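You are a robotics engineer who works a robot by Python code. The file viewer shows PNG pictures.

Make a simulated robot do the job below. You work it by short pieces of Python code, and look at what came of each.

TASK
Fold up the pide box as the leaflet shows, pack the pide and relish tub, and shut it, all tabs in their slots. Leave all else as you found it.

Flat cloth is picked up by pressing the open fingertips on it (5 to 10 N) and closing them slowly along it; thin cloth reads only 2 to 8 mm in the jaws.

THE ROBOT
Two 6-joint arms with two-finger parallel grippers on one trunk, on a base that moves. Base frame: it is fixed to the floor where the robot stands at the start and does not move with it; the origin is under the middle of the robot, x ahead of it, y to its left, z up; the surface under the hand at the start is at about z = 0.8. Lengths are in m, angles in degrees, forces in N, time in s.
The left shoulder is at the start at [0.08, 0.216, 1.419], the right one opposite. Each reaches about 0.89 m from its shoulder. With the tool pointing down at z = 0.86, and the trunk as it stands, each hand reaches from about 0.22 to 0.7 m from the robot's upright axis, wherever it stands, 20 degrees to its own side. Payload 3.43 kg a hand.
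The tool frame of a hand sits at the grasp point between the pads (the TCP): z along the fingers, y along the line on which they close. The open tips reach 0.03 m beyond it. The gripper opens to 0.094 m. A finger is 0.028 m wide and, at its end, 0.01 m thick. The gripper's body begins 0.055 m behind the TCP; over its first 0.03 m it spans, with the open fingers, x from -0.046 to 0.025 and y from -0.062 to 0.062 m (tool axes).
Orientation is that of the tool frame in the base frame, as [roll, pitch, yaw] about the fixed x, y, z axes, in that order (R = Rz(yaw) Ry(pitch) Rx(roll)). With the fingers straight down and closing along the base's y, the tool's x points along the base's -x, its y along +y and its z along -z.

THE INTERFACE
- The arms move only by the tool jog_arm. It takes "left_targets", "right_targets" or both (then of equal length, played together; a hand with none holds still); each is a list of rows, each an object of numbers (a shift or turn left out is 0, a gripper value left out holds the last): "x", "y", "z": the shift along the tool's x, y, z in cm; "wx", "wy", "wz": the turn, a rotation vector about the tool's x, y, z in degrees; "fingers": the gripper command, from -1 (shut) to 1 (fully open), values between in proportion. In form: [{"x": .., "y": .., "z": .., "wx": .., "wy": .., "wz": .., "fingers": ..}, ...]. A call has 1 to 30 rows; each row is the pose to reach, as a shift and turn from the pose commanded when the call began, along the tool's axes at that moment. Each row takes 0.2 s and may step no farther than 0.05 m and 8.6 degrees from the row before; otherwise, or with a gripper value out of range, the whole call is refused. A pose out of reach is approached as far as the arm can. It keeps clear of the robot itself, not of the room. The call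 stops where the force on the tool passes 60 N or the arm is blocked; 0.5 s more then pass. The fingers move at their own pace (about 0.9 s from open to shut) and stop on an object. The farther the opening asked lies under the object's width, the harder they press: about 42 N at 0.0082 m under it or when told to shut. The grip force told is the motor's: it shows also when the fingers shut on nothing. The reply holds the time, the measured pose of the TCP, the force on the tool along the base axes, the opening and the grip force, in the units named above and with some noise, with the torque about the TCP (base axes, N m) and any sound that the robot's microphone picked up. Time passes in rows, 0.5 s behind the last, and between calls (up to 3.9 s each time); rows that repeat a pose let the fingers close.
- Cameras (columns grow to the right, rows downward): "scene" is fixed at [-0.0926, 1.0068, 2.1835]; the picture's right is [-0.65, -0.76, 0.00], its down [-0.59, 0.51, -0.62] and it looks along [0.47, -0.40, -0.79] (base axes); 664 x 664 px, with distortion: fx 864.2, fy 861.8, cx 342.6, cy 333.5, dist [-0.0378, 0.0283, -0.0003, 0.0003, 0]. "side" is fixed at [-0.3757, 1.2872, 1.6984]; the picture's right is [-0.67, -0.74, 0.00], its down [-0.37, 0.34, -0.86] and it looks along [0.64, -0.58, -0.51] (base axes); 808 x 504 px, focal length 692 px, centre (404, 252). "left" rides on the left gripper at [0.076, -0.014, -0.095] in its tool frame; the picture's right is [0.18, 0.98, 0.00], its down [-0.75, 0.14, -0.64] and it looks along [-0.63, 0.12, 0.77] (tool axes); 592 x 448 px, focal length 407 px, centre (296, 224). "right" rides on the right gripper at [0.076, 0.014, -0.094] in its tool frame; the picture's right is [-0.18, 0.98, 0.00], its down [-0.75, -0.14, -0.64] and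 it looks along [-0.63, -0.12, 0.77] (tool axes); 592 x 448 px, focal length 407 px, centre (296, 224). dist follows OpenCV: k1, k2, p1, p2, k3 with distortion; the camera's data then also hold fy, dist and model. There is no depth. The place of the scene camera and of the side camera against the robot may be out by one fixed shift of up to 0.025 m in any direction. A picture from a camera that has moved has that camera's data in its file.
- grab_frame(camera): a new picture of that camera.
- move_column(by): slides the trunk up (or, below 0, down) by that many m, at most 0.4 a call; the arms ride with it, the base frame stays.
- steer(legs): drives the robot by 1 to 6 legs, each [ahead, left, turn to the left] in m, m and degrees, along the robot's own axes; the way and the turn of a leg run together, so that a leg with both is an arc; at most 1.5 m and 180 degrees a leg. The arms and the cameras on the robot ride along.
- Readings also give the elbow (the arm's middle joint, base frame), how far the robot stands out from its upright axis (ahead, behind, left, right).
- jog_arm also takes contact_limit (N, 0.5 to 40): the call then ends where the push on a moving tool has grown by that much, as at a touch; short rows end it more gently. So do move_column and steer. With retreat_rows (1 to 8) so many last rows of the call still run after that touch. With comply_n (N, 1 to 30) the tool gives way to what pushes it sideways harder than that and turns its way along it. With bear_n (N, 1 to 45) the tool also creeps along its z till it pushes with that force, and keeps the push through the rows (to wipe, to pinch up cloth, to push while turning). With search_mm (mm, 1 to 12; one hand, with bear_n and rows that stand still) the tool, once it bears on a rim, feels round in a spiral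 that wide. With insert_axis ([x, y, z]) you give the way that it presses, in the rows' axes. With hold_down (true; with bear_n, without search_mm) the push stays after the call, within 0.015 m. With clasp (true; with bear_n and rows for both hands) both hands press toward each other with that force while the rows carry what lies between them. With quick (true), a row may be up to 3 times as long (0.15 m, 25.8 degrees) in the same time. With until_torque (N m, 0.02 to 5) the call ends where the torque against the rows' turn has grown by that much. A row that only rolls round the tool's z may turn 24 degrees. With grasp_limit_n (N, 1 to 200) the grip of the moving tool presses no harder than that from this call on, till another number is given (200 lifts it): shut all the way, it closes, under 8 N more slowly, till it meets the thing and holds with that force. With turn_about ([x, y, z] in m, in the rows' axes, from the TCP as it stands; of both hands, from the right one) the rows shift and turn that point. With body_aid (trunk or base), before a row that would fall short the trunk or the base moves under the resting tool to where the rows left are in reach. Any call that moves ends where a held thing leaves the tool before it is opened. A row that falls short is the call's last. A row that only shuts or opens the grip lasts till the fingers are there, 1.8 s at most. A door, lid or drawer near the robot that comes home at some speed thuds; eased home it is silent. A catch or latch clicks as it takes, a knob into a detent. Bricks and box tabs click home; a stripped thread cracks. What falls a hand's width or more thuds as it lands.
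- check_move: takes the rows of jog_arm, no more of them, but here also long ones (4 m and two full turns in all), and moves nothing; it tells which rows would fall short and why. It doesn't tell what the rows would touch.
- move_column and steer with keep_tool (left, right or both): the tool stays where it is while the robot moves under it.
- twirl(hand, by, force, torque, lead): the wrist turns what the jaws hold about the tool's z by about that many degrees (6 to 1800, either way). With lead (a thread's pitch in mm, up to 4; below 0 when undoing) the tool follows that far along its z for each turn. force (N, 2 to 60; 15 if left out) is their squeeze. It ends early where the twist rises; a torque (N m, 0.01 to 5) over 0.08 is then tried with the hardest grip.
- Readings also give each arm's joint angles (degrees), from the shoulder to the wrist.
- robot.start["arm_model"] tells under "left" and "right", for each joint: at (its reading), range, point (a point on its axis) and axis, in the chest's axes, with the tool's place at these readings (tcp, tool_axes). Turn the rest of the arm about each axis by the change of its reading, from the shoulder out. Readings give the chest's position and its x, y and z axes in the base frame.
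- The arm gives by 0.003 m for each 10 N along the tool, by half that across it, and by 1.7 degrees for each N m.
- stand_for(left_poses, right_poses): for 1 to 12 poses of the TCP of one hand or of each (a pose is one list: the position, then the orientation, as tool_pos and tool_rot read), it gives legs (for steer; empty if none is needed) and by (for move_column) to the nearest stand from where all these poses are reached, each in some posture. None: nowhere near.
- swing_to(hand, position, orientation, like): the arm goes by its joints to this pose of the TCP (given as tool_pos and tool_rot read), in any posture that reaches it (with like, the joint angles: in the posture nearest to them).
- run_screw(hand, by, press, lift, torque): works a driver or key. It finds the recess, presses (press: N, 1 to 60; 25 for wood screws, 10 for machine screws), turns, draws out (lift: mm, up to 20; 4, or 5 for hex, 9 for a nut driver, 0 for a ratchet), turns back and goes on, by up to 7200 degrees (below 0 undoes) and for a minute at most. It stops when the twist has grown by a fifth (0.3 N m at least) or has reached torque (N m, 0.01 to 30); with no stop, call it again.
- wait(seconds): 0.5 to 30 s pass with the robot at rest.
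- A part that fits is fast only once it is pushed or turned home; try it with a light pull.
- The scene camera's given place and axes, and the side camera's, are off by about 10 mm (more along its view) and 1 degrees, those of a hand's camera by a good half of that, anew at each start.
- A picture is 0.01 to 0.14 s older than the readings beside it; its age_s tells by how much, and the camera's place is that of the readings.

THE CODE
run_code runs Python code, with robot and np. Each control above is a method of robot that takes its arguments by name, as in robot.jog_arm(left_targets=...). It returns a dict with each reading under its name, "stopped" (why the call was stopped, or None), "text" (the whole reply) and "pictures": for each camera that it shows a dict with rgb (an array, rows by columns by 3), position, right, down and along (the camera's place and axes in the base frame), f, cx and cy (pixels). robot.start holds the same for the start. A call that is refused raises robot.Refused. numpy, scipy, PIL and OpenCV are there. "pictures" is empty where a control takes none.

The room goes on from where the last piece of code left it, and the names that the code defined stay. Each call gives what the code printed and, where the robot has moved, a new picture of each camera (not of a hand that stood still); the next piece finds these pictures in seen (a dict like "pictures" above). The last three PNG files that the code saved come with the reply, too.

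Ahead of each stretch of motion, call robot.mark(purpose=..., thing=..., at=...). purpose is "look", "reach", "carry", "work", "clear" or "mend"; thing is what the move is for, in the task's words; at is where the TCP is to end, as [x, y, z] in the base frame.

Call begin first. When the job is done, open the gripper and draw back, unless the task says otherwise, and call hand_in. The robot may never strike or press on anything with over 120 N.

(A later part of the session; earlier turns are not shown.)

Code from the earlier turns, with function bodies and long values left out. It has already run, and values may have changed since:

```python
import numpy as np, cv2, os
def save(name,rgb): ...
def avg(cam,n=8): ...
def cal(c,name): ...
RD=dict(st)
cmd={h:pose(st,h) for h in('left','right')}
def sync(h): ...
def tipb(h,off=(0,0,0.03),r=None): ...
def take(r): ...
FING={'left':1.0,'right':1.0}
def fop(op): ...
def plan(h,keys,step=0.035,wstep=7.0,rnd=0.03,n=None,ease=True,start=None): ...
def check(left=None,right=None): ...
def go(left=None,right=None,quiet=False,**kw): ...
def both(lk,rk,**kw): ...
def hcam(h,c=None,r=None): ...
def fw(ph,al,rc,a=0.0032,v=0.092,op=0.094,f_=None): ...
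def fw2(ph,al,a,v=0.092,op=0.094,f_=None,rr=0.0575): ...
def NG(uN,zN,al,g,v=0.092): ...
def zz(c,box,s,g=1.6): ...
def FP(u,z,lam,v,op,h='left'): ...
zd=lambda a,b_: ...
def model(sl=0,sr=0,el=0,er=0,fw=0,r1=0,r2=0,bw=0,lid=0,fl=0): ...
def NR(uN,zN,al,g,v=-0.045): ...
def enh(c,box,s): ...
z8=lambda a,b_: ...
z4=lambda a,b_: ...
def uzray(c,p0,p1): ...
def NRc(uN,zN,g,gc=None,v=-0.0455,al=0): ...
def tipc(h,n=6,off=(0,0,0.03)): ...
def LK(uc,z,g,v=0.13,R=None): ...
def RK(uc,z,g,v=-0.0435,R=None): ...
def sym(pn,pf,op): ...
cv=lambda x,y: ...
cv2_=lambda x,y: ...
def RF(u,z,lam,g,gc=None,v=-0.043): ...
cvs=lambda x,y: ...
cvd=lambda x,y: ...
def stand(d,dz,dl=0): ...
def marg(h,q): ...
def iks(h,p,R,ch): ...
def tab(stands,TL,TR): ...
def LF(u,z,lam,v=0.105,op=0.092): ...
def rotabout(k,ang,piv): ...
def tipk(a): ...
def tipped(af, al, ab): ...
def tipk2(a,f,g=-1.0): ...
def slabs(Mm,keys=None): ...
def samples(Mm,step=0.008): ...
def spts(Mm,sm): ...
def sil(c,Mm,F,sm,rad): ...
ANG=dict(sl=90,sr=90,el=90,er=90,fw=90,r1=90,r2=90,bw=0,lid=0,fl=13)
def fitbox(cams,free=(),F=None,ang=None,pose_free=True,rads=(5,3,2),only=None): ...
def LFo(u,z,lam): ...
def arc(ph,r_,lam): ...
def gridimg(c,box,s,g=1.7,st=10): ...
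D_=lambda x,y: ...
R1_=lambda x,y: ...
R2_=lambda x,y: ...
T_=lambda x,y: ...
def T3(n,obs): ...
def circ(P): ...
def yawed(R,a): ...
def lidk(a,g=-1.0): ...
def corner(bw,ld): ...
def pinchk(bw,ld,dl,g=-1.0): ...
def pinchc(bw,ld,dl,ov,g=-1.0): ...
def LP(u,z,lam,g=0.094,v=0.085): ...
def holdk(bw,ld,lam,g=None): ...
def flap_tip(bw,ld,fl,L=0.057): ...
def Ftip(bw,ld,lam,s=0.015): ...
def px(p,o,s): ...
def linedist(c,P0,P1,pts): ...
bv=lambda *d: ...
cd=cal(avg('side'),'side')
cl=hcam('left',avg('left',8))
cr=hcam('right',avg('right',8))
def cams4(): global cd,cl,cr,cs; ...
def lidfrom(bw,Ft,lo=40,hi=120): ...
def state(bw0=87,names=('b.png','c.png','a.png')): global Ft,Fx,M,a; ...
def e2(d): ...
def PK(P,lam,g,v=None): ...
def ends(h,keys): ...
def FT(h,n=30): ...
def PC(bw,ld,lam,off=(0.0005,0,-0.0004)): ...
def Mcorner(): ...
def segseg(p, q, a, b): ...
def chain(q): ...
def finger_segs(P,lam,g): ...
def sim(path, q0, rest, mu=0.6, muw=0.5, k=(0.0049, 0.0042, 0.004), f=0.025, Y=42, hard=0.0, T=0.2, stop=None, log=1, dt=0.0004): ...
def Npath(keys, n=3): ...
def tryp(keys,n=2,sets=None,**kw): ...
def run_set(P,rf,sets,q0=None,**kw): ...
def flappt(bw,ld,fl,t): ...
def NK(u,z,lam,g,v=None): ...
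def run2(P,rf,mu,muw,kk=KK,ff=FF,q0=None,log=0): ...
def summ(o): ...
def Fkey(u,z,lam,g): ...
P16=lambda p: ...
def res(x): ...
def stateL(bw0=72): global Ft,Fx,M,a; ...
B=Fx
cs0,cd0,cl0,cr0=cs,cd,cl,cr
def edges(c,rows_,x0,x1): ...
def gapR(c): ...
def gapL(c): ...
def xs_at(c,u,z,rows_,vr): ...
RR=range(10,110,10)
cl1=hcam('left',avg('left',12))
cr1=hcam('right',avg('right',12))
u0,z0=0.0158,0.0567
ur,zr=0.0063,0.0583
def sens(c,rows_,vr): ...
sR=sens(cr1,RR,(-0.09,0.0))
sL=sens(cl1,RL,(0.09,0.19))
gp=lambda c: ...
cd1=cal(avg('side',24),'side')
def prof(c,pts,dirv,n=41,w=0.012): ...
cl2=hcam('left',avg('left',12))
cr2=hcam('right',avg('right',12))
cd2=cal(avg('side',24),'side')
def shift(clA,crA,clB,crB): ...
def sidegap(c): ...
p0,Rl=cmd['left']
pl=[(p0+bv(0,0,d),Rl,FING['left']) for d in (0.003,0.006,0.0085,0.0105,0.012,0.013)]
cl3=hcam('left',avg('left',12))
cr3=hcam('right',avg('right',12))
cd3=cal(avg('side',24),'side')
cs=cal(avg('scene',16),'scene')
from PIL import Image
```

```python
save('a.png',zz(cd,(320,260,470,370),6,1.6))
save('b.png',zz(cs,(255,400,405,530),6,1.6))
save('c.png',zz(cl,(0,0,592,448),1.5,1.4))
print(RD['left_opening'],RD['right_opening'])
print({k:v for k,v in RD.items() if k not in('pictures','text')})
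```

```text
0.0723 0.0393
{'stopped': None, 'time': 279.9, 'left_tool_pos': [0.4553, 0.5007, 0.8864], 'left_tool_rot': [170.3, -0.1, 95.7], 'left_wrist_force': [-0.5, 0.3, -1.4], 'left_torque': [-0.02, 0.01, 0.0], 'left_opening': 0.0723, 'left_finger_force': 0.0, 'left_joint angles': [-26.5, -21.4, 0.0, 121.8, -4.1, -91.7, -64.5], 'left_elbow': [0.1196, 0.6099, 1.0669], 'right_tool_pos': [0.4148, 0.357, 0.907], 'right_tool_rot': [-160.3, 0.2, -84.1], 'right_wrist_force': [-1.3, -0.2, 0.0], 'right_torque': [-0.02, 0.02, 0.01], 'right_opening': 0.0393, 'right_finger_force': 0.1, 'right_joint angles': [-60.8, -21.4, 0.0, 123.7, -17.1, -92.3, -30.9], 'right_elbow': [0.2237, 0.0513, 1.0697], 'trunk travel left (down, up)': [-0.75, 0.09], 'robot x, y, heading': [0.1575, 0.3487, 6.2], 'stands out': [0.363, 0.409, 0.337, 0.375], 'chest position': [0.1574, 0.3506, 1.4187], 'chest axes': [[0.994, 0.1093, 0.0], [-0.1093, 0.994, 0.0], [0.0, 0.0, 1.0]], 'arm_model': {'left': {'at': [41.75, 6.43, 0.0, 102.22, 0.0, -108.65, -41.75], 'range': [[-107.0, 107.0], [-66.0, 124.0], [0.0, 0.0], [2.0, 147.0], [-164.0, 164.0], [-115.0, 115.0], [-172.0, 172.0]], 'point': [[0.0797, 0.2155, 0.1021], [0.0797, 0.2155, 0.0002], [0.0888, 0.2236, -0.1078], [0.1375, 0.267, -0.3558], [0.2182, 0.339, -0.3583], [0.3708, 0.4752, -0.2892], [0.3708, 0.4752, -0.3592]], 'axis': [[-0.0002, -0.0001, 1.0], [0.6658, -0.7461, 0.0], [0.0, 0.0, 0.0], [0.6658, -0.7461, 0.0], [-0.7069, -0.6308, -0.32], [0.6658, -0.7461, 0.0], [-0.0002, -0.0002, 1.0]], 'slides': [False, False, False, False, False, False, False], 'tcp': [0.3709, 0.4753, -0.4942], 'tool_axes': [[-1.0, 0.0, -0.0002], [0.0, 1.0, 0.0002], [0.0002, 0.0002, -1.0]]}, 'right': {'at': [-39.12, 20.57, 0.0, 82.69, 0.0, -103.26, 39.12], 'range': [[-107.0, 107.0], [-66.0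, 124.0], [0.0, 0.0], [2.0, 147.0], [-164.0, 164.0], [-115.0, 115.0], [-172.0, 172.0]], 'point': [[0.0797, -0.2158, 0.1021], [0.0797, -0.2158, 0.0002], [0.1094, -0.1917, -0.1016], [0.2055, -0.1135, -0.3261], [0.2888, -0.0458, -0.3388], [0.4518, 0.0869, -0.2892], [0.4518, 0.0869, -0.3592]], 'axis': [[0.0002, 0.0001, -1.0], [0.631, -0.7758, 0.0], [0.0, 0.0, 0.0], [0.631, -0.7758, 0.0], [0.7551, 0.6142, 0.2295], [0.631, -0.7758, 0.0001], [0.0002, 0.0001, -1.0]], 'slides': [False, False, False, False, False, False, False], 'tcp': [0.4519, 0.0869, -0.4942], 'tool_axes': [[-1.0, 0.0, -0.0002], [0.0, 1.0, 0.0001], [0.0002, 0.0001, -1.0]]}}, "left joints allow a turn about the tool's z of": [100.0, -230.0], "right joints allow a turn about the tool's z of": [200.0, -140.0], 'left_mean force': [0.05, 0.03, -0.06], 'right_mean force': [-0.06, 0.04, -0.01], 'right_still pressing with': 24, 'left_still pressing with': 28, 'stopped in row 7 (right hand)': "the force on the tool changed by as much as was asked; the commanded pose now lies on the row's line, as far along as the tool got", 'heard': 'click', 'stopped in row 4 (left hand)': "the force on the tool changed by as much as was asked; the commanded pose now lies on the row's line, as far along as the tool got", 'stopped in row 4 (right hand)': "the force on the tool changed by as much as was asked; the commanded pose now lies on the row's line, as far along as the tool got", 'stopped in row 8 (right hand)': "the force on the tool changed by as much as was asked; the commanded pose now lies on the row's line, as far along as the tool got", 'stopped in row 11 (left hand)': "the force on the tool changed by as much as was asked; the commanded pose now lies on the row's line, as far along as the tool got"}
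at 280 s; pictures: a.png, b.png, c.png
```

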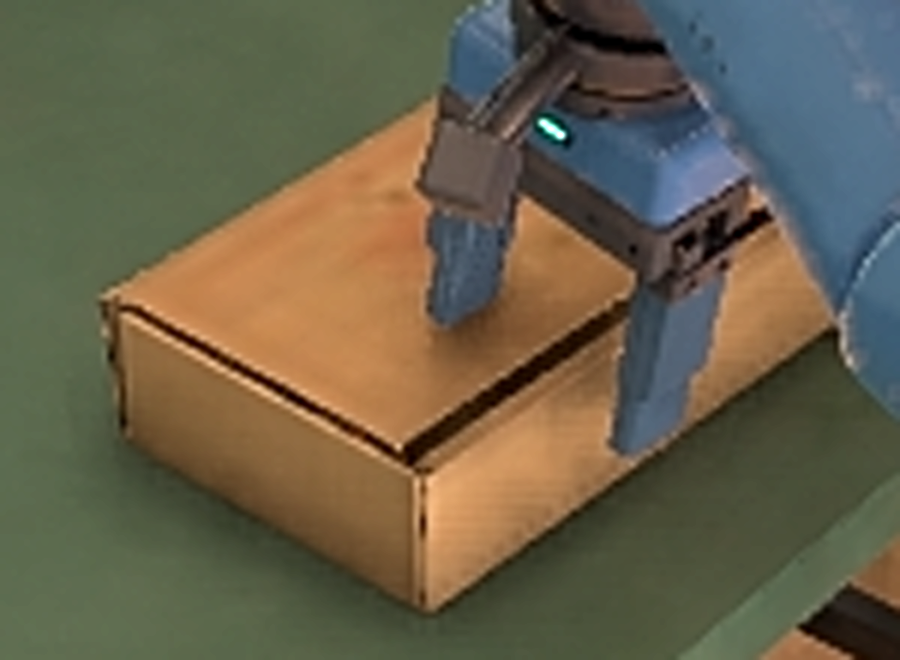

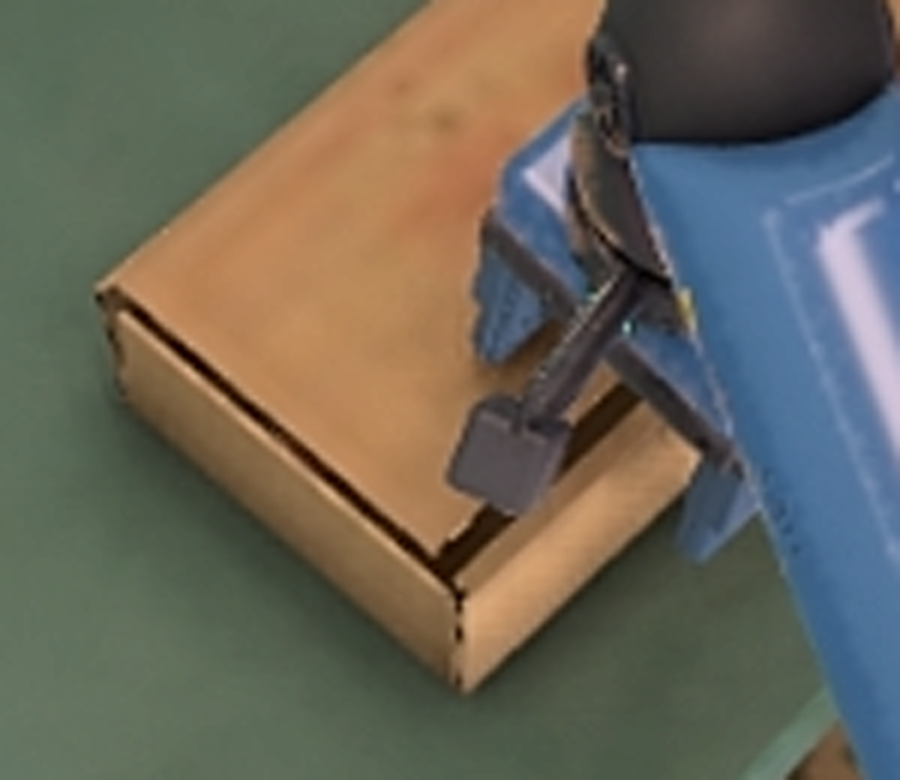

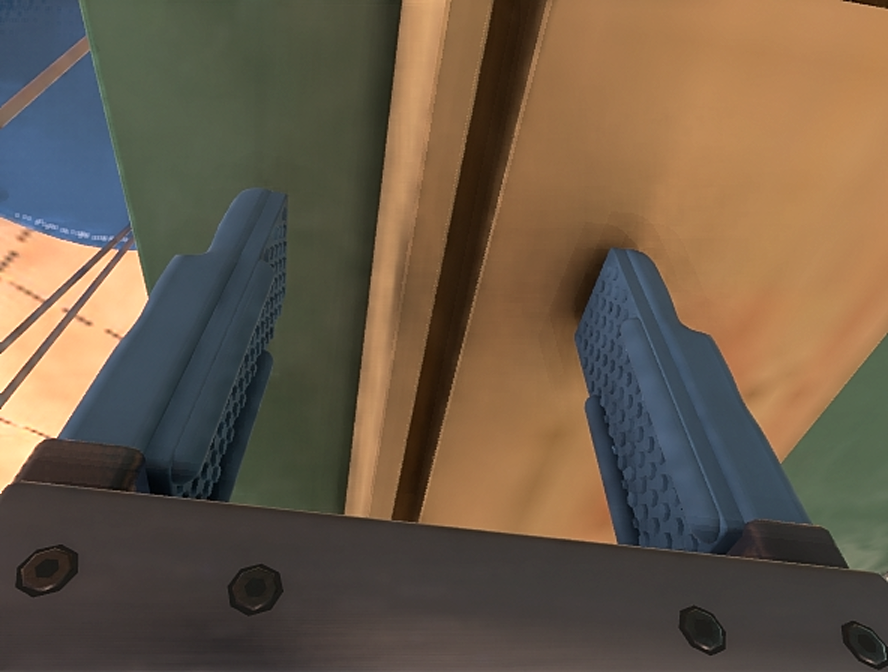

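```python
sync('left'); sync('right')
cl4,cr4,cs4,cd4=cl,cr,cs,cd
op=RD['left_opening']; N=tipb('left',(0,-op/2,0.03)); Ft=tipb('left',(0,op/2,0.03)); print(N,Ft,FING)
p,R=cmd['left']; du=(-0.0033-0.001)-N[0]
end=p+bv(du,0,-0.019)
robot.mark(purpose='work',thing='lid of the pide box',at=[float(x) for x in end])
pa=plan('left',[(p+bv(du,0,-0.001),R,None),(end,R,None)],step=0.004,rnd=0.004,ease=False)
r=go(left=pa,contact_limit=12)
op=RD['left_opening']; N=tipb('left',(0,-op/2,0.03)); Ft=tipb('left',(0,op/2,0.03)); print(N,Ft)
print(r['text'])
cams4(); cl5,cr5=cl,cr
print(shift(cl4,cr4,cl,cr), sidegap(cd))
```

```text
[-0.02817739  0.11502209  0.05123806] [0.04308117 0.11396696 0.06341982] {'left': np.float64(0.5319148936170213), 'right': np.float64(-0.14893617021276595)}
t 282.5 stopped: stopped in row 10 (left hand): the force on the tool changed by as much as was asked; the commanded pose now lies on the row's line, as far along as the tool got
  > left joints allow a turn about the tool's z of: [100.0, -240.0]
  > stopped in row 10 (left hand): the force on the tool changed by as much as was asked; the commanded pose now lies on the row's line, as far along as the tool got
 left  tip(box) [ 32.  113.1  51.3] cmd-err [ 0.4 -1.4 12.9] rot-err [-0.1 -0.5  0.2] F(box) [0.9 1.1 2.3] T [ 0.03 -0.07  0.05] open 0.0724 grip 0.5
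 right tip(box) [-44.1 -23.8  79.2] cmd-err [-0.  -0.1 -0.1] rot-err [0. 0. 0.] F(box) [-0.1  0.9 -0.4] T [ 0.02 -0.    0.03] open 0.0393 grip 0.0
[-0.00361497  0.11347714  0.04486366] [0.06763647 0.11269213 0.0576846 ]
time: 282.5
left_tool_pos: [0.4796, 0.5021, 0.8803]
left_tool_rot: [169.8, 0.0, 95.9]
left_wrist_force: [0.8, 1.2, 2.3]
left_torque: [0.04, -0.07, 0.05]
left_opening: 0.0724
left_finger_force: 0.5
left_joint angles: [-24.3, -18.1, 0.0, 118.3, -4.1, -90.8, -66.5]
left_elbow: [0.1414, 0.5983, 1.0665]
right_tool_pos: [0.4148, 0.3569, 0.9069]
right_tool_rot: [-160.3, 0.2, -84.1]
right_wrist_force: [-0.2, 0.9, -0.4]
right_torque: [0.02, 0.0, 0.03]
right_opening: 0.0393
right_finger_force: 0.0
right_joint angles: [-60.8, -21.4, 0.0, 123.7, -17.1, -92.3, -30.9]
right_elbow: [0.2237, 0.0513, 1.0697]
left joints allow a turn about the tool's z of: [100.0, -240.0]
trunk travel left (down, up): [-0.75, 0.09]
robot x, y, heading: [0.1577, 0.3487, 6.2]
stands out: [0.388, 0.409, 0.337, 0.375]
chest position: [0.1574, 0.3507, 1.4186]
chest axes: [[0.994, 0.1093, 0.0001], [-0.1093, 0.994, -0.0001], [-0.0001, 0.0001, 1.0]]
stopped in row 10 (left hand): the force on the tool changed by as much as was asked; the commanded pose now lies on the row's line, as far along as the tool got
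Traceback (most recent call last):
  File "code190", line 9, in shift
    dL=(np.diff(gapL(clB))-np.diff(gapL(clA)))[0]-(gp(clB)-gp(clA))
                ~~~~^^^^^
  File "code188", line 10, in gapL
    def gapL(c): e=edges(c,range(10,150,10),295,380); return np.round(e.mean(0),2)
                   ~~~~~^^^^^^^^^^^^^^^^^^^^^^^^^^^^
  File "code188", line 7, in edges
    out.append((f(i,-1),f(j,1)))
                        ~^^^^^
  File "code188", line 6, in <lambda>
    f=lambda k,s:(np.sum(np.arange(k-3,k+4)*np.clip(s*d[k-3:k+4],0,None))/np.sum(np.clip(s*d[k-3:k+4],0,None)))+x0
                         ~~~~~~~~~~~~~~~~~~^~~~~~~~~~~~~~~~~~~~~~~~~~~~~
ValueError: operands could not be broadcast together with shapes (7,) (0,)
at 282 s; pictures: scene, left, side
```

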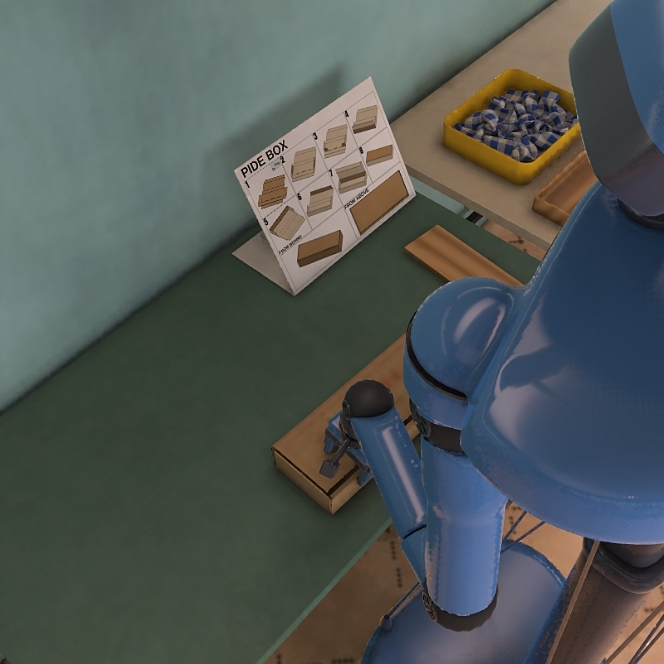

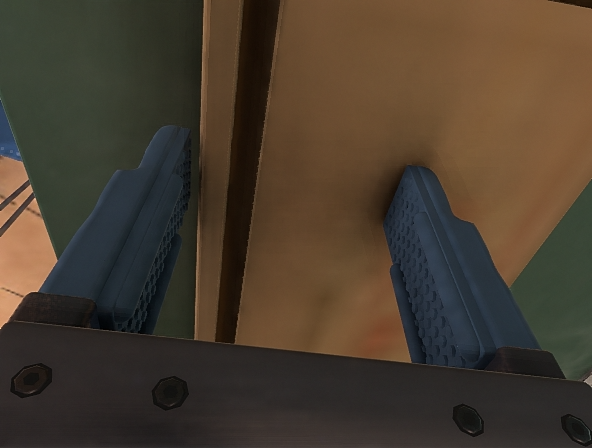

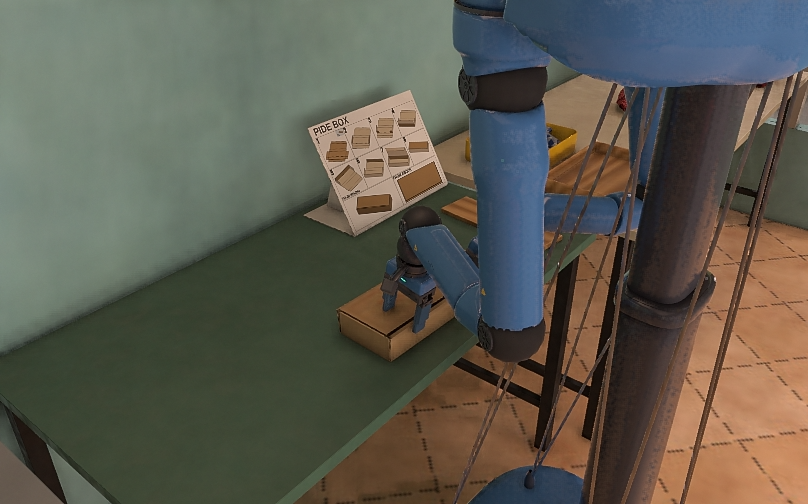

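```python
sync('left'); p,R=cmd['left']; op=RD['left_opening']
end=p+bv(-0.003,0,-0.005)
robot.mark(purpose='work',thing='lid of the pide box',at=[float(x) for x in end])
f0=FING['left']; g0=0.072
pa=[(p+bv(0,0,-0.003),R,f0),(p+bv(0,0,-0.0052),R,f0),(p+bv(-0.0003,0,-0.0055),R,fop(g0-0.0032)),(p+bv(-0.0016,0,-0.0053),R,fop(g0-0.0064)),(p+bv(-0.0026,0,-0.005),R,fop(g0-0.0096)),(end,R,fop(g0-0.0096))]
r=go(left=pa,grasp_limit_n=200)
op=RD['left_opening']; print(tipb('left',(0,-op/2,0.03)),tipb('left',(0,op/2,0.03)))
print(r['text'])
cams4(); cl6,cr6,cd6,cs6=cl,cr,cd,cs
print(sidegap(cd))
save('a.png',zz(cd,(320,260,470,370),6,1.6))
save('b.png',zz(cs,(255,400,405,530),6,1.6))
Image.fromarray(cr['rgb']).save('c.png')
```

```text
t 284.0 stopped: None
  > left joints allow a turn about the tool's z of: [100.0, -230.0]
 left  tip(box) [ 30.2 114.1  51. ] cmd-err [0.8 1.1 4.6] rot-err [-0.  -0.8  0.1] F(box) [ 2.3  1.6 12.6] T [ 0.01 -0.67  0.  ] open 0.0649 grip 9.7
 right tip(box) [-44.5 -23.8  79.2] cmd-err [-0.4 -0.2 -0.1] rot-err [ 0.   0.  -0.1] F(box) [1.  0.9 0.6] T [0.01 0.01 0.05] open 0.0393 grip 0.0
[-0.00162396  0.11444185  0.04475943] [0.06208091 0.11385118 0.05714294]
time: 284.0
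left_tool_pos: [0.4773, 0.5029, 0.8799]
left_tool_rot: [169.0, 0.0, 96.0]
left_wrist_force: [2.1, 1.9, 12.6]
left_torque: [0.09, -0.66, 0.0]
left_opening: 0.0649
left_finger_force: 9.7
left_joint angles: [-24.6, -18.7, 0.0, 118.6, -4.4, -89.9, -66.0]
left_elbow: [0.1351, 0.5989, 1.063]
right_tool_pos: [0.4144, 0.3568, 0.9069]
right_tool_rot: [-160.3, 0.2, -84.2]
right_wrist_force: [0.9, 1.0, 0.6]
right_torque: [0.01, 0.01, 0.05]
right_opening: 0.0393
right_finger_force: 0.0
right_joint angles: [-60.8, -21.4, 0.0, 123.7, -17.1, -92.2, -30.9]
right_elbow: [0.2237, 0.0513, 1.0697]
left joints allow a turn about the tool's z of: [100.0, -230.0]
trunk travel left (down, up): [-0.75, 0.09]
robot x, y, heading: [0.1576, 0.3487, 6.2]
stands out: [0.383, 0.409, 0.337, 0.375]
chest position: [0.1573, 0.3506, 1.4189]
chest axes: [[0.994, 0.1093, 0.0005], [-0.1093, 0.994, 0.0001], [-0.0005, -0.0002, 1.0]]
[1.07, 1.18, 1.07]
at 284 s; pictures: scene, left, side, a.png, b.png, c.png
```

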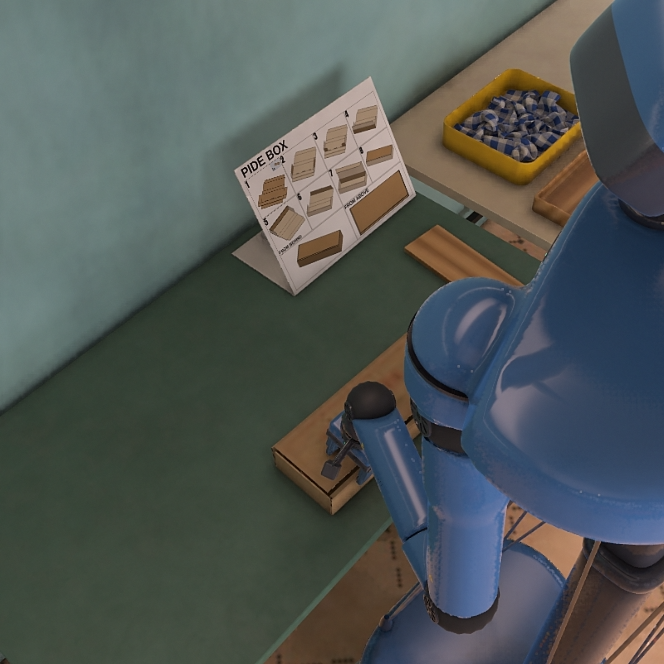

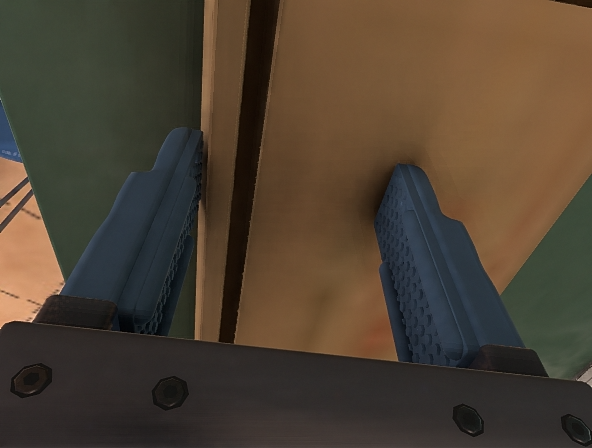

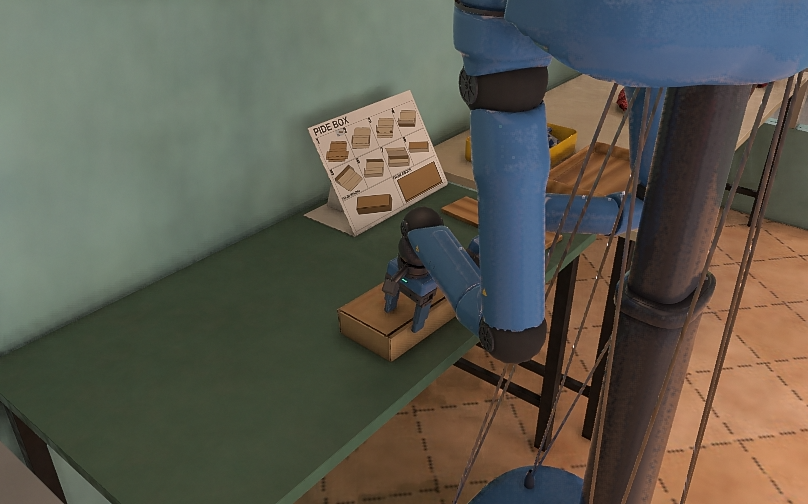

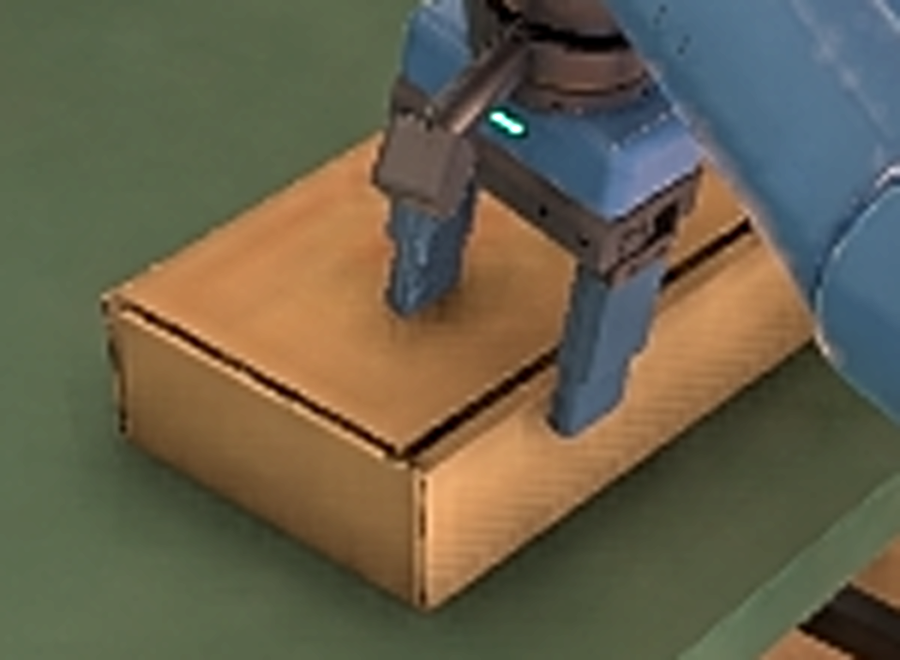

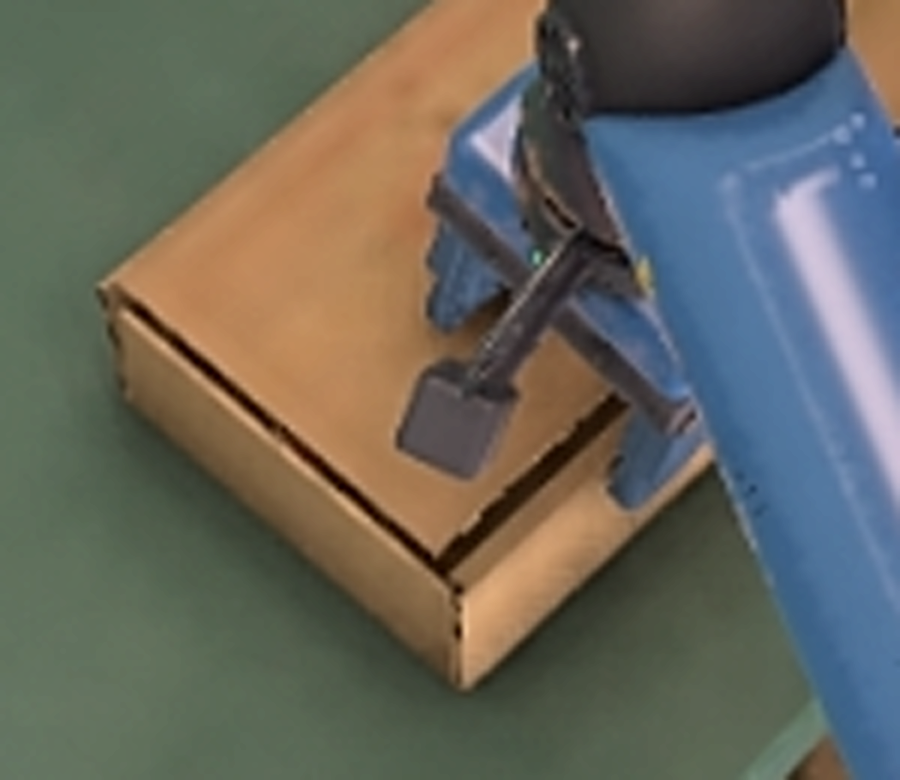

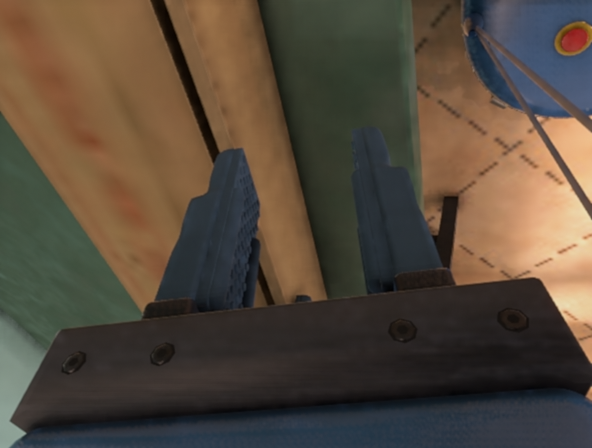

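```python
p,R=cmd['left']
end=p+bv(-0.004,0,0.0105)
robot.mark(purpose='clear',thing='lid of the pide box',at=[float(x) for x in end])
pa=[(p+bv(-0.0003,0,0.002),R,None),(p+bv(-0.0007,0,0.0037),R,None),(p+bv(-0.0012,0,0.0052),R,None),(p+bv(-0.002,0,0.007),R,None),(end,R,None)]
pa=[(a_,b_,FING['left']) for a_,b_,_ in pa]
r=go(left=pa)
op=RD['left_opening']; print(tipb('left',(0,-op/2,0.03)),tipb('left',(0,op/2,0.03)))
print([l for l in r['text'].split('\n') if 'heard' in l])
cams4(); cl7,cr7,cd7,cs7=cl,cr,cd,cs
print(sidegap(cd))
def gapmm(c,vs=np.linspace(0.03,0.09,13)):
    # edges of the dark gap, in box u (mm), taken at z=0.0575
    us=np.arange(-0.012,0.024,0.0002); P=np.array([[[u,v,0.0578] for u in us] for v in vs]).reshape(-1,3)
    W=np.array([B.p+B.R@q for q in P]) if hasattr(B,'p') else None
    return us,W
print([k for k in dir(B) if not k.startswith('_')])
save('a.png',zz(cd,(320,260,470,370),6,1.6))
Image.fromarray(np.hstack([c['rgb'][:200,130:280] for c in (cr4,cr5,cr6,cr7)])).resize((1200,400),Image.BICUBIC).save('c.png')
```

```text
t 285.5 stopped: None
  > left joints allow a turn about the tool's z of: [100.0, -230.0]
 left  tip(box) [ 23.3 114.3  57.7] cmd-err [-1.3  1.3  1. ] rot-err [0.  0.7 0. ] F(box) [-0.1 -0.5  0.3] T [0.   0.   0.02] open 0.0622 grip 0.2
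 right tip(box) [-44.2 -23.7  79.4] cmd-err [-0.1  0.   0.1] rot-err [ 0.   0.  -0.1] F(box) [-0.1 -0.8 -0.4] T [ 0.03  0.03 -0.02] open 0.0393 grip 0.1
[-0.00733333  0.11468005  0.05257845] [0.05400992 0.1140042  0.06284441]
[]
[2.18, 1.71, 1.17]
['R', 'a', 'b', 'o', 'w']
at 285 s; pictures: scene, left, side, a.png, c.png
```

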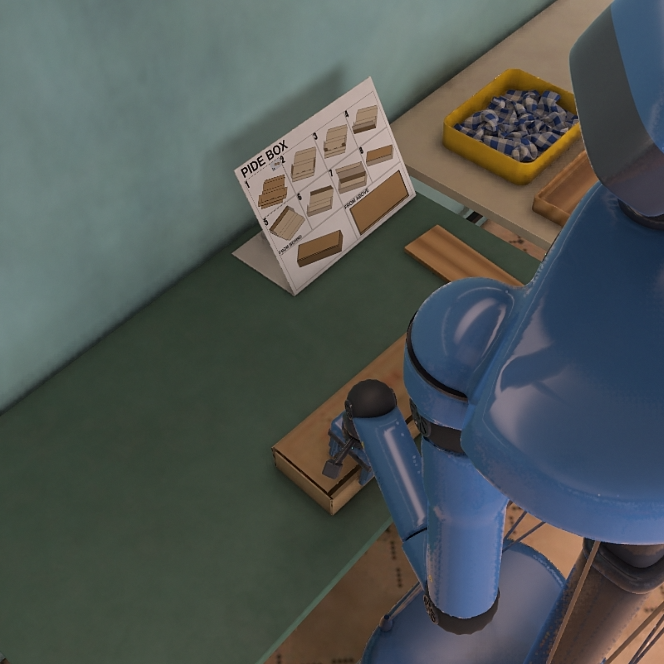

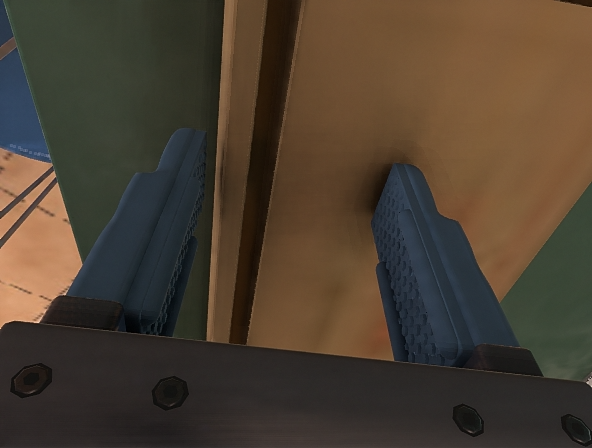

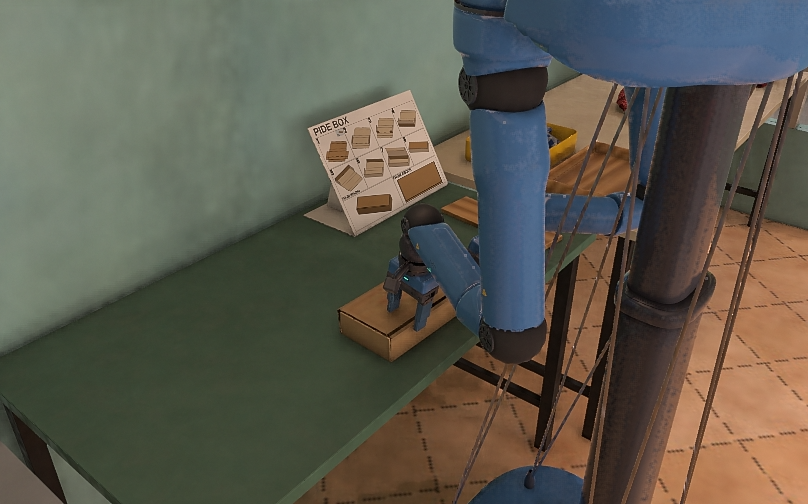

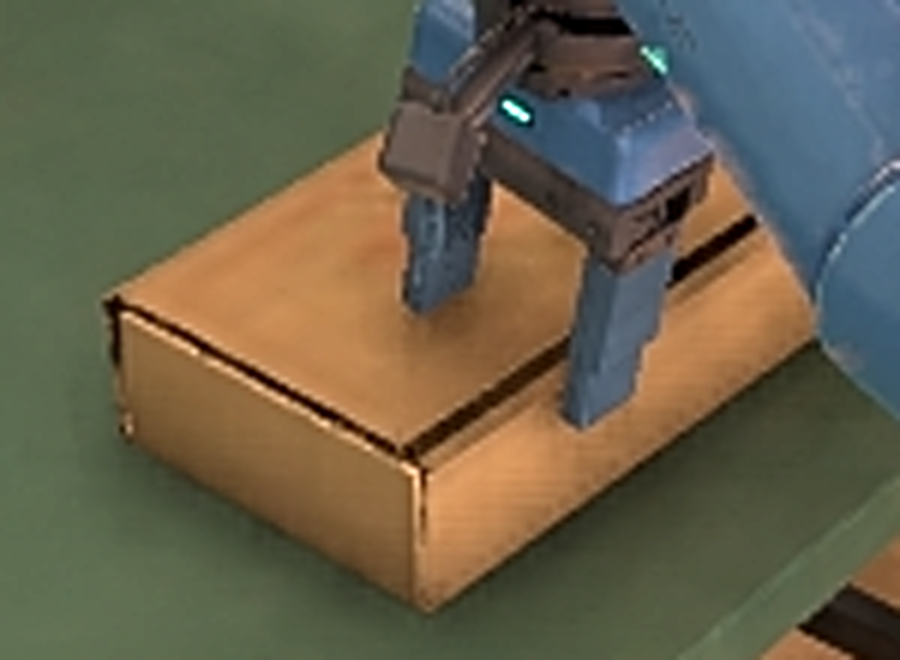

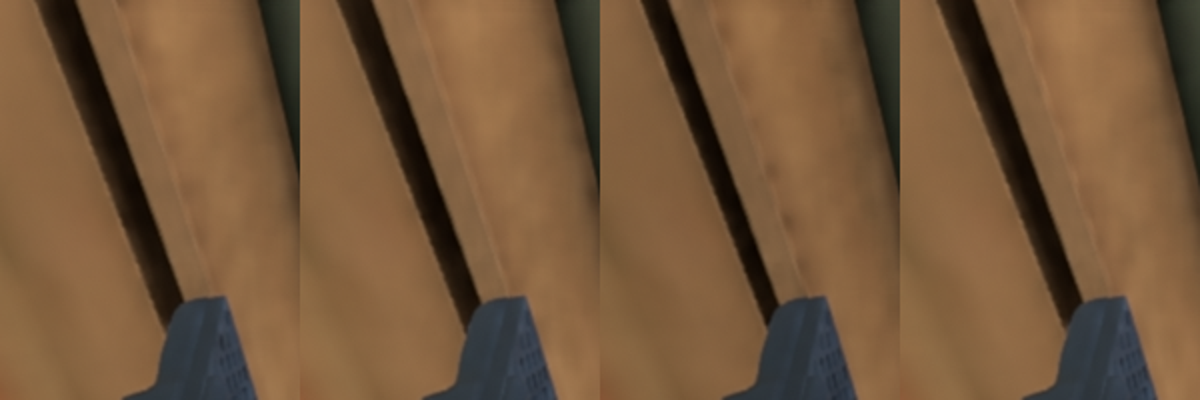

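```python
def gedges(c,vs):
    pts=np.array([[0.008,v,0.0585] for v in vs]); n=161; w=0.016
    pr=prof(c,pts,(1,0,0),n=n,w=w); us=0.008+np.linspace(-w,w,n); d=np.gradient(pr)
    i=np.argmin(d); j=i+np.argmax(d[i:])
    f=lambda k,s:np.sum(us[k-4:k+5]*np.clip(s*d[k-4:k+5],0,None))/np.sum(np.clip(s*d[k-4:k+5],0,None))
    return np.array([f(i,-1),f(j,1)])*1000,pr,us
for nm,(L_,R_) in dict(rest0=(cl4,cr4),touch=(cl5,cr5),drawn=(cl6,cr6),rest1=(cl7,cr7)).items():
    eL=gedges(L_,np.linspace(0.05,0.09,20))[0]; eR=gedges(R_,np.linspace(-0.09,-0.05,20))[0]
    print(nm,np.round(eL,2),round(eL[1]-eL[0],2),np.round(eR,2),round(eR[1]-eR[0],2),np.round(B.b(L_['position']),4),np.round(B.b(R_['position']),4))
for nm,cc in dict(rest0=(cs4,cd4),drawn=(cs6,cd6),rest1=(cs7,cd7)).items():
    Fx_,a_=fitbox(list(cc),free=('bw',),ang=dict(ANG,bw=80,lid=100.5,fl=80)); print(nm,a_['bw'])
for i in range(4):
    cams4(); print(sidegap(cd), np.round(gedges(cl,np.linspace(0.05,0.09,20))[0],2), np.round(gedges(cr,np.linspace(-0.09,-0.05,20))[0],2))
print(robot.grab_frame(camera='left').get('time'))
```

```text
rest0 [ 6.23 15.73] 9.5 [ 5.36 14.33] 8.97 [-0.0255  0.1938  0.1737] [-0.1032 -0.1067  0.1987]
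touch [ 7.69 16.63] 8.94 [ 6.06 13.9 ] 7.84 [-0.0023  0.1925  0.1672] [-0.1032 -0.1068  0.1986]
drawn [ 7.43 14.46] 7.04 [ 6.51 12.55] 6.04 [-0.0058  0.1935  0.1663] [-0.1037 -0.1068  0.1986]
rest1 [ 6.11 14.91] 8.8 [ 5.6  13.94] 8.34 [-0.0095  0.1937  0.174 ] [-0.1034 -0.1066  0.1988]
fit [-4.000e-02 -0.000e+00  1.000e-02  7.963e+01] ('bw',) [130, 106] rms 0.24
rest0 79.62945714240499
fit [ 4.700e-01 -6.800e-01 -6.000e-02  8.088e+01] ('bw',) [131, 101] rms 0.26
drawn 80.87713062008964
fit [ 9.000e-02 -7.400e-01  2.000e-02  8.032e+01] ('bw',) [133, 110] rms 0.29
rest1 80.3194422119496
[2.2, 1.7, 1.17] [ 6.11 14.91] [ 5.6  13.94]
[2.16, 1.7, 1.21] [ 6.11 14.91] [ 5.6  13.94]
[2.17, 1.69, 1.18] [ 6.11 14.91] [ 5.6  13.94]
[2.17, 1.69, 1.18] [ 6.11 14.91] [ 5.6  13.94]
None
at 285 s; pictures: none, as the robot has not moved
```

```python
sync('left'); sync('right')
from scipy.spatial.transform import Rotation as Rot
ln=lambda R,d: B.R@Rot.from_euler('y',-d,degrees=True).as_matrix()@B.R.T@R
pl,Rl=cmd['left']; pr_,Rr=cmd['right']
lk=[(pl+bv(-0.006,0.003,0.03),ln(Rl,1),fop(0.072)),(pl+bv(-0.03,0.06,0.14),ln(Rl,12),1.0)]
rk=[(pr_+bv(0,-0.003,0.025),Rr,fop(0.052)),(pr_+bv(0.0,-0.03,0.11),ln(Rr,3),1.0)]
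PL,PR=both(lk,rk,step=0.03)
c_=check(left=PL,right=PR)
print(len(PL))
```

```text
left hand would fall short: row 6, 7 (row 6: joint 3 at its end (1 is at the shoulder); short by 0.011 m and 1.0 degrees; the last pose is in reach with the trunk moved by 0.05 m; with body_aid the robot looks for a place from which the rows are in reach)
7
at 285 s; pictures: scene, side
```

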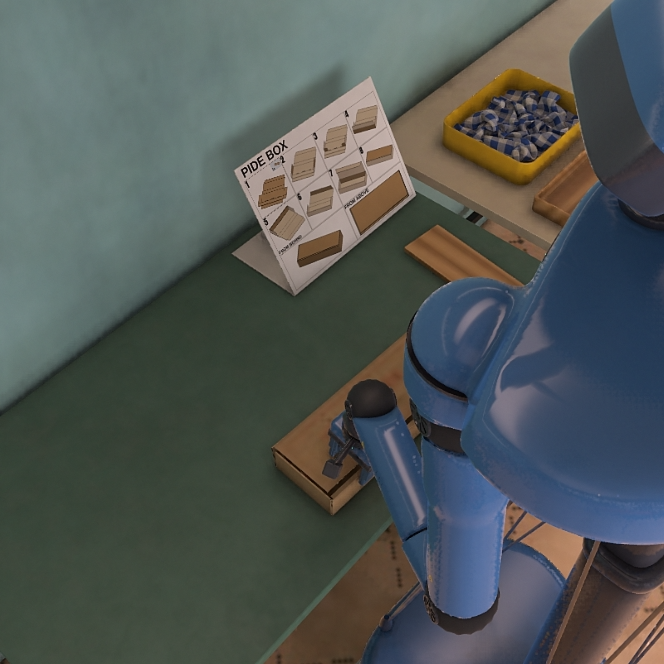

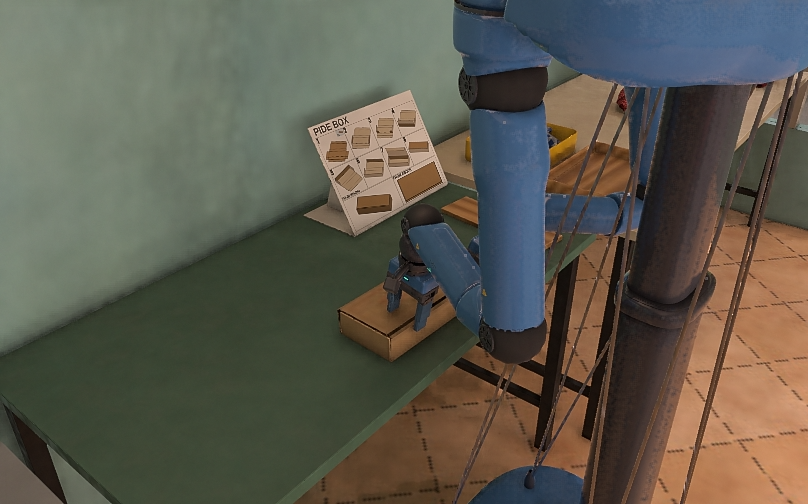

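```python
lk=[(pl+bv(-0.004,0.003,0.03),ln(Rl,1),fop(0.072)),(pl+bv(-0.004,0.06,0.125),ln(Rl,12),1.0)]
PL,PR=both(lk,rk,step=0.03)
c_=check(left=PL,right=PR)
if 'short' not in c_['text'].replace('no row would fall short',''):
    robot.mark(purpose='clear',thing='pide box',at=[float(x) for x in PL[-1][0]])
    r=go(left=PL,right=PR)
    print([l for l in r['text'].split('\n') if 'heard' in l or 'opening' in l])
    cams4(); cl8,cr8,cd8,cs8=cl,cr,cd,cs
    print(sidegap(cd))
    Fx_,a_=fitbox([cs,cd],free=('bw',),ang=dict(ANG,bw=80,lid=100.5,fl=80)); print(a_['bw'])
    save('a.png',zz(cd,(320,240,500,370),5,1.6))
```

```text
every row is in reach
t 287.2 stopped: None
  > left joints allow a turn about the tool's z of: [90.0, -250.0]
  > right joints allow a turn about the tool's z of: [210.0, -130.0]
 left  tip(box) [ 26.2 175.5 182.4] cmd-err [ 0.7  1.3 -2. ] rot-err [-0.1 -0.2 -0.1] F(box) [-0.2 -2.   0. ] T [-0.   -0.01 -0.03] open 0.0914 grip 0.1
 right tip(box) [-43.6 -54.8 189. ] cmd-err [-0.8 -1.2 -0.9] rot-err [0.2 0.2 0.1] F(box) [ 0.2 -0.6 -0.3] T [ 0.01 -0.02  0.01] open 0.0937 grip 0.1
['left_opening: 0.0914', 'right_opening: 0.0937']
[1.98, 1.83, 1.28]
fit [-1.000e-01 -5.900e-01 -5.000e-02  8.021e+01] ('bw',) [94, 144] rms 0.27
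80.20890558654673
at 287 s; pictures: scene, right, left, side, a.png
```

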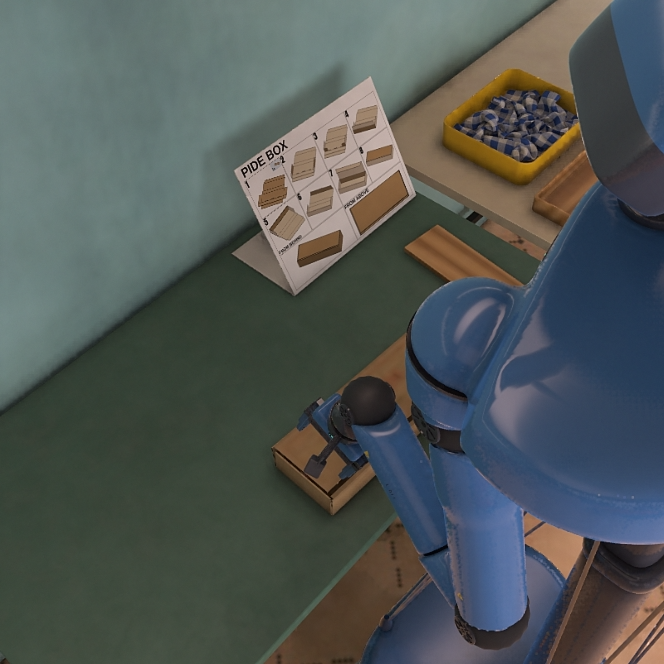

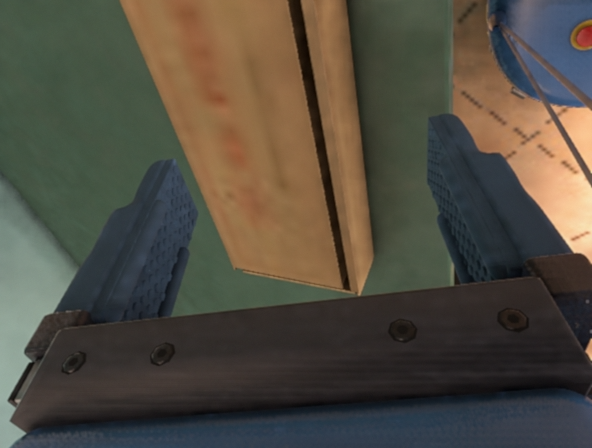

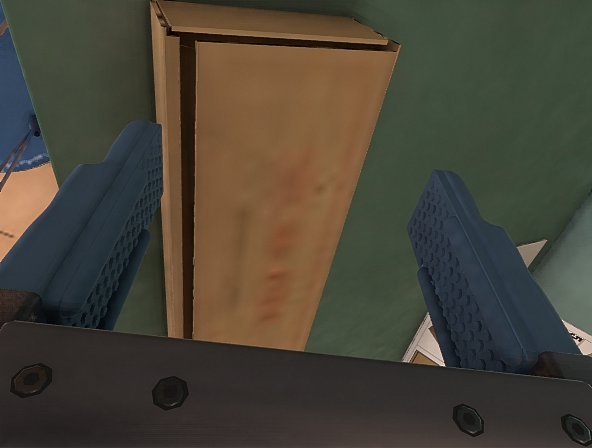

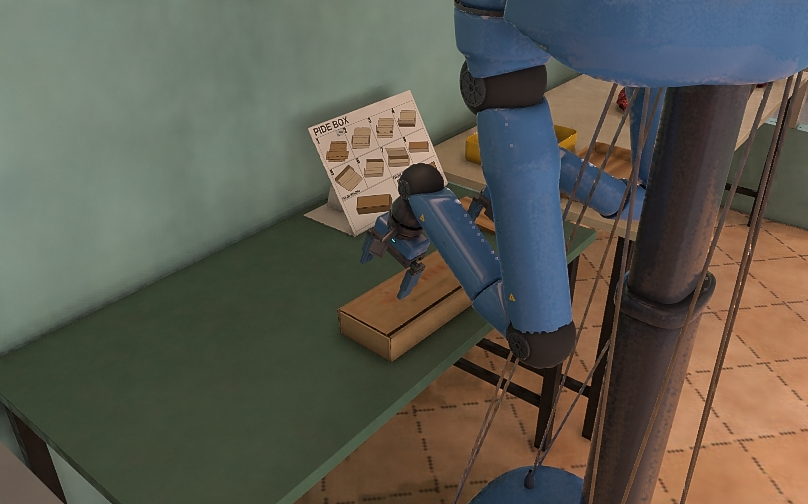

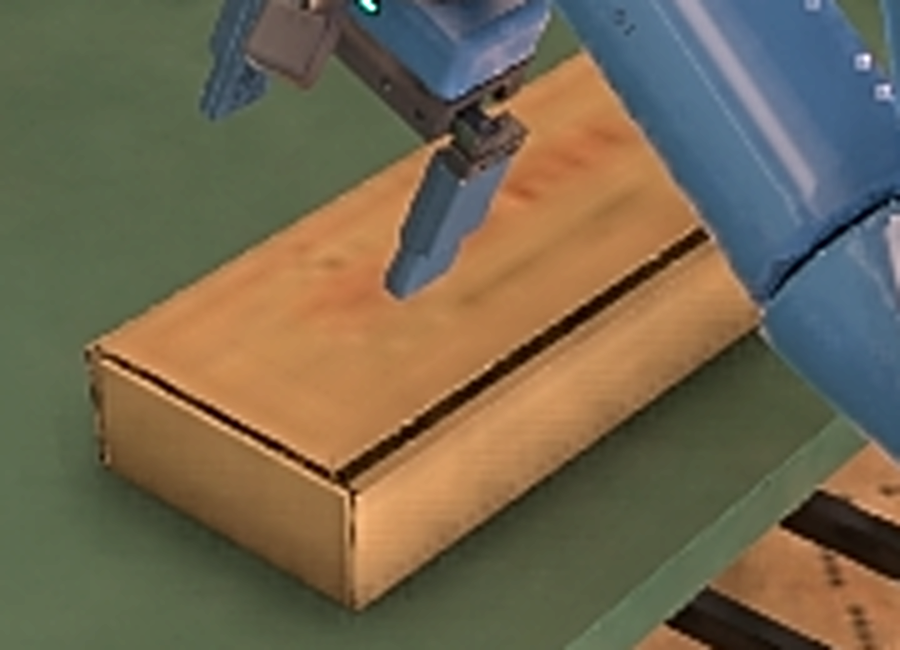

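```python
r=take(robot.wait(seconds=3)); cams4(); cl9,cr9=cl,cr
print(sidegap(cd),np.round(gedges(cl,np.linspace(0.10,0.16,20))[0],2), np.round(gedges(cr,np.linspace(-0.09,-0.0,20))[0],2))
r=take(robot.wait(seconds=5)); cams4()
print(sidegap(cd),np.round(gedges(cl,np.linspace(0.10,0.16,20))[0],2), np.round(gedges(cr,np.linspace(-0.09,-0.0,20))[0],2))
print([l for l in r['text'].split('\n') if 'heard' in l])
Fx_,a_=fitbox([cs,cd],free=('bw',),ang=dict(ANG,bw=80,lid=100.5,fl=80))
save('a.png',zz(cl,(135,0,420,110),4,1.7))
save('b.png',zz(cr,(200,210,400,310),5,1.5))
save('c.png',zz(cs,(230,70,420,300),4,1.3))
```

```text
[2.0, 1.83, 1.24] [ 6.45 15.13] [ 5.81 14.13]
[2.0, 1.82, 1.22] [ 6.71 15.39] [ 5.79 14.14]
[]
fit [-1.200e-01 -5.600e-01 -5.000e-02  8.018e+01] ('bw',) [95, 143] rms 0.26
at 295 s; pictures: scene, side, a.png, b.png, c.png
```

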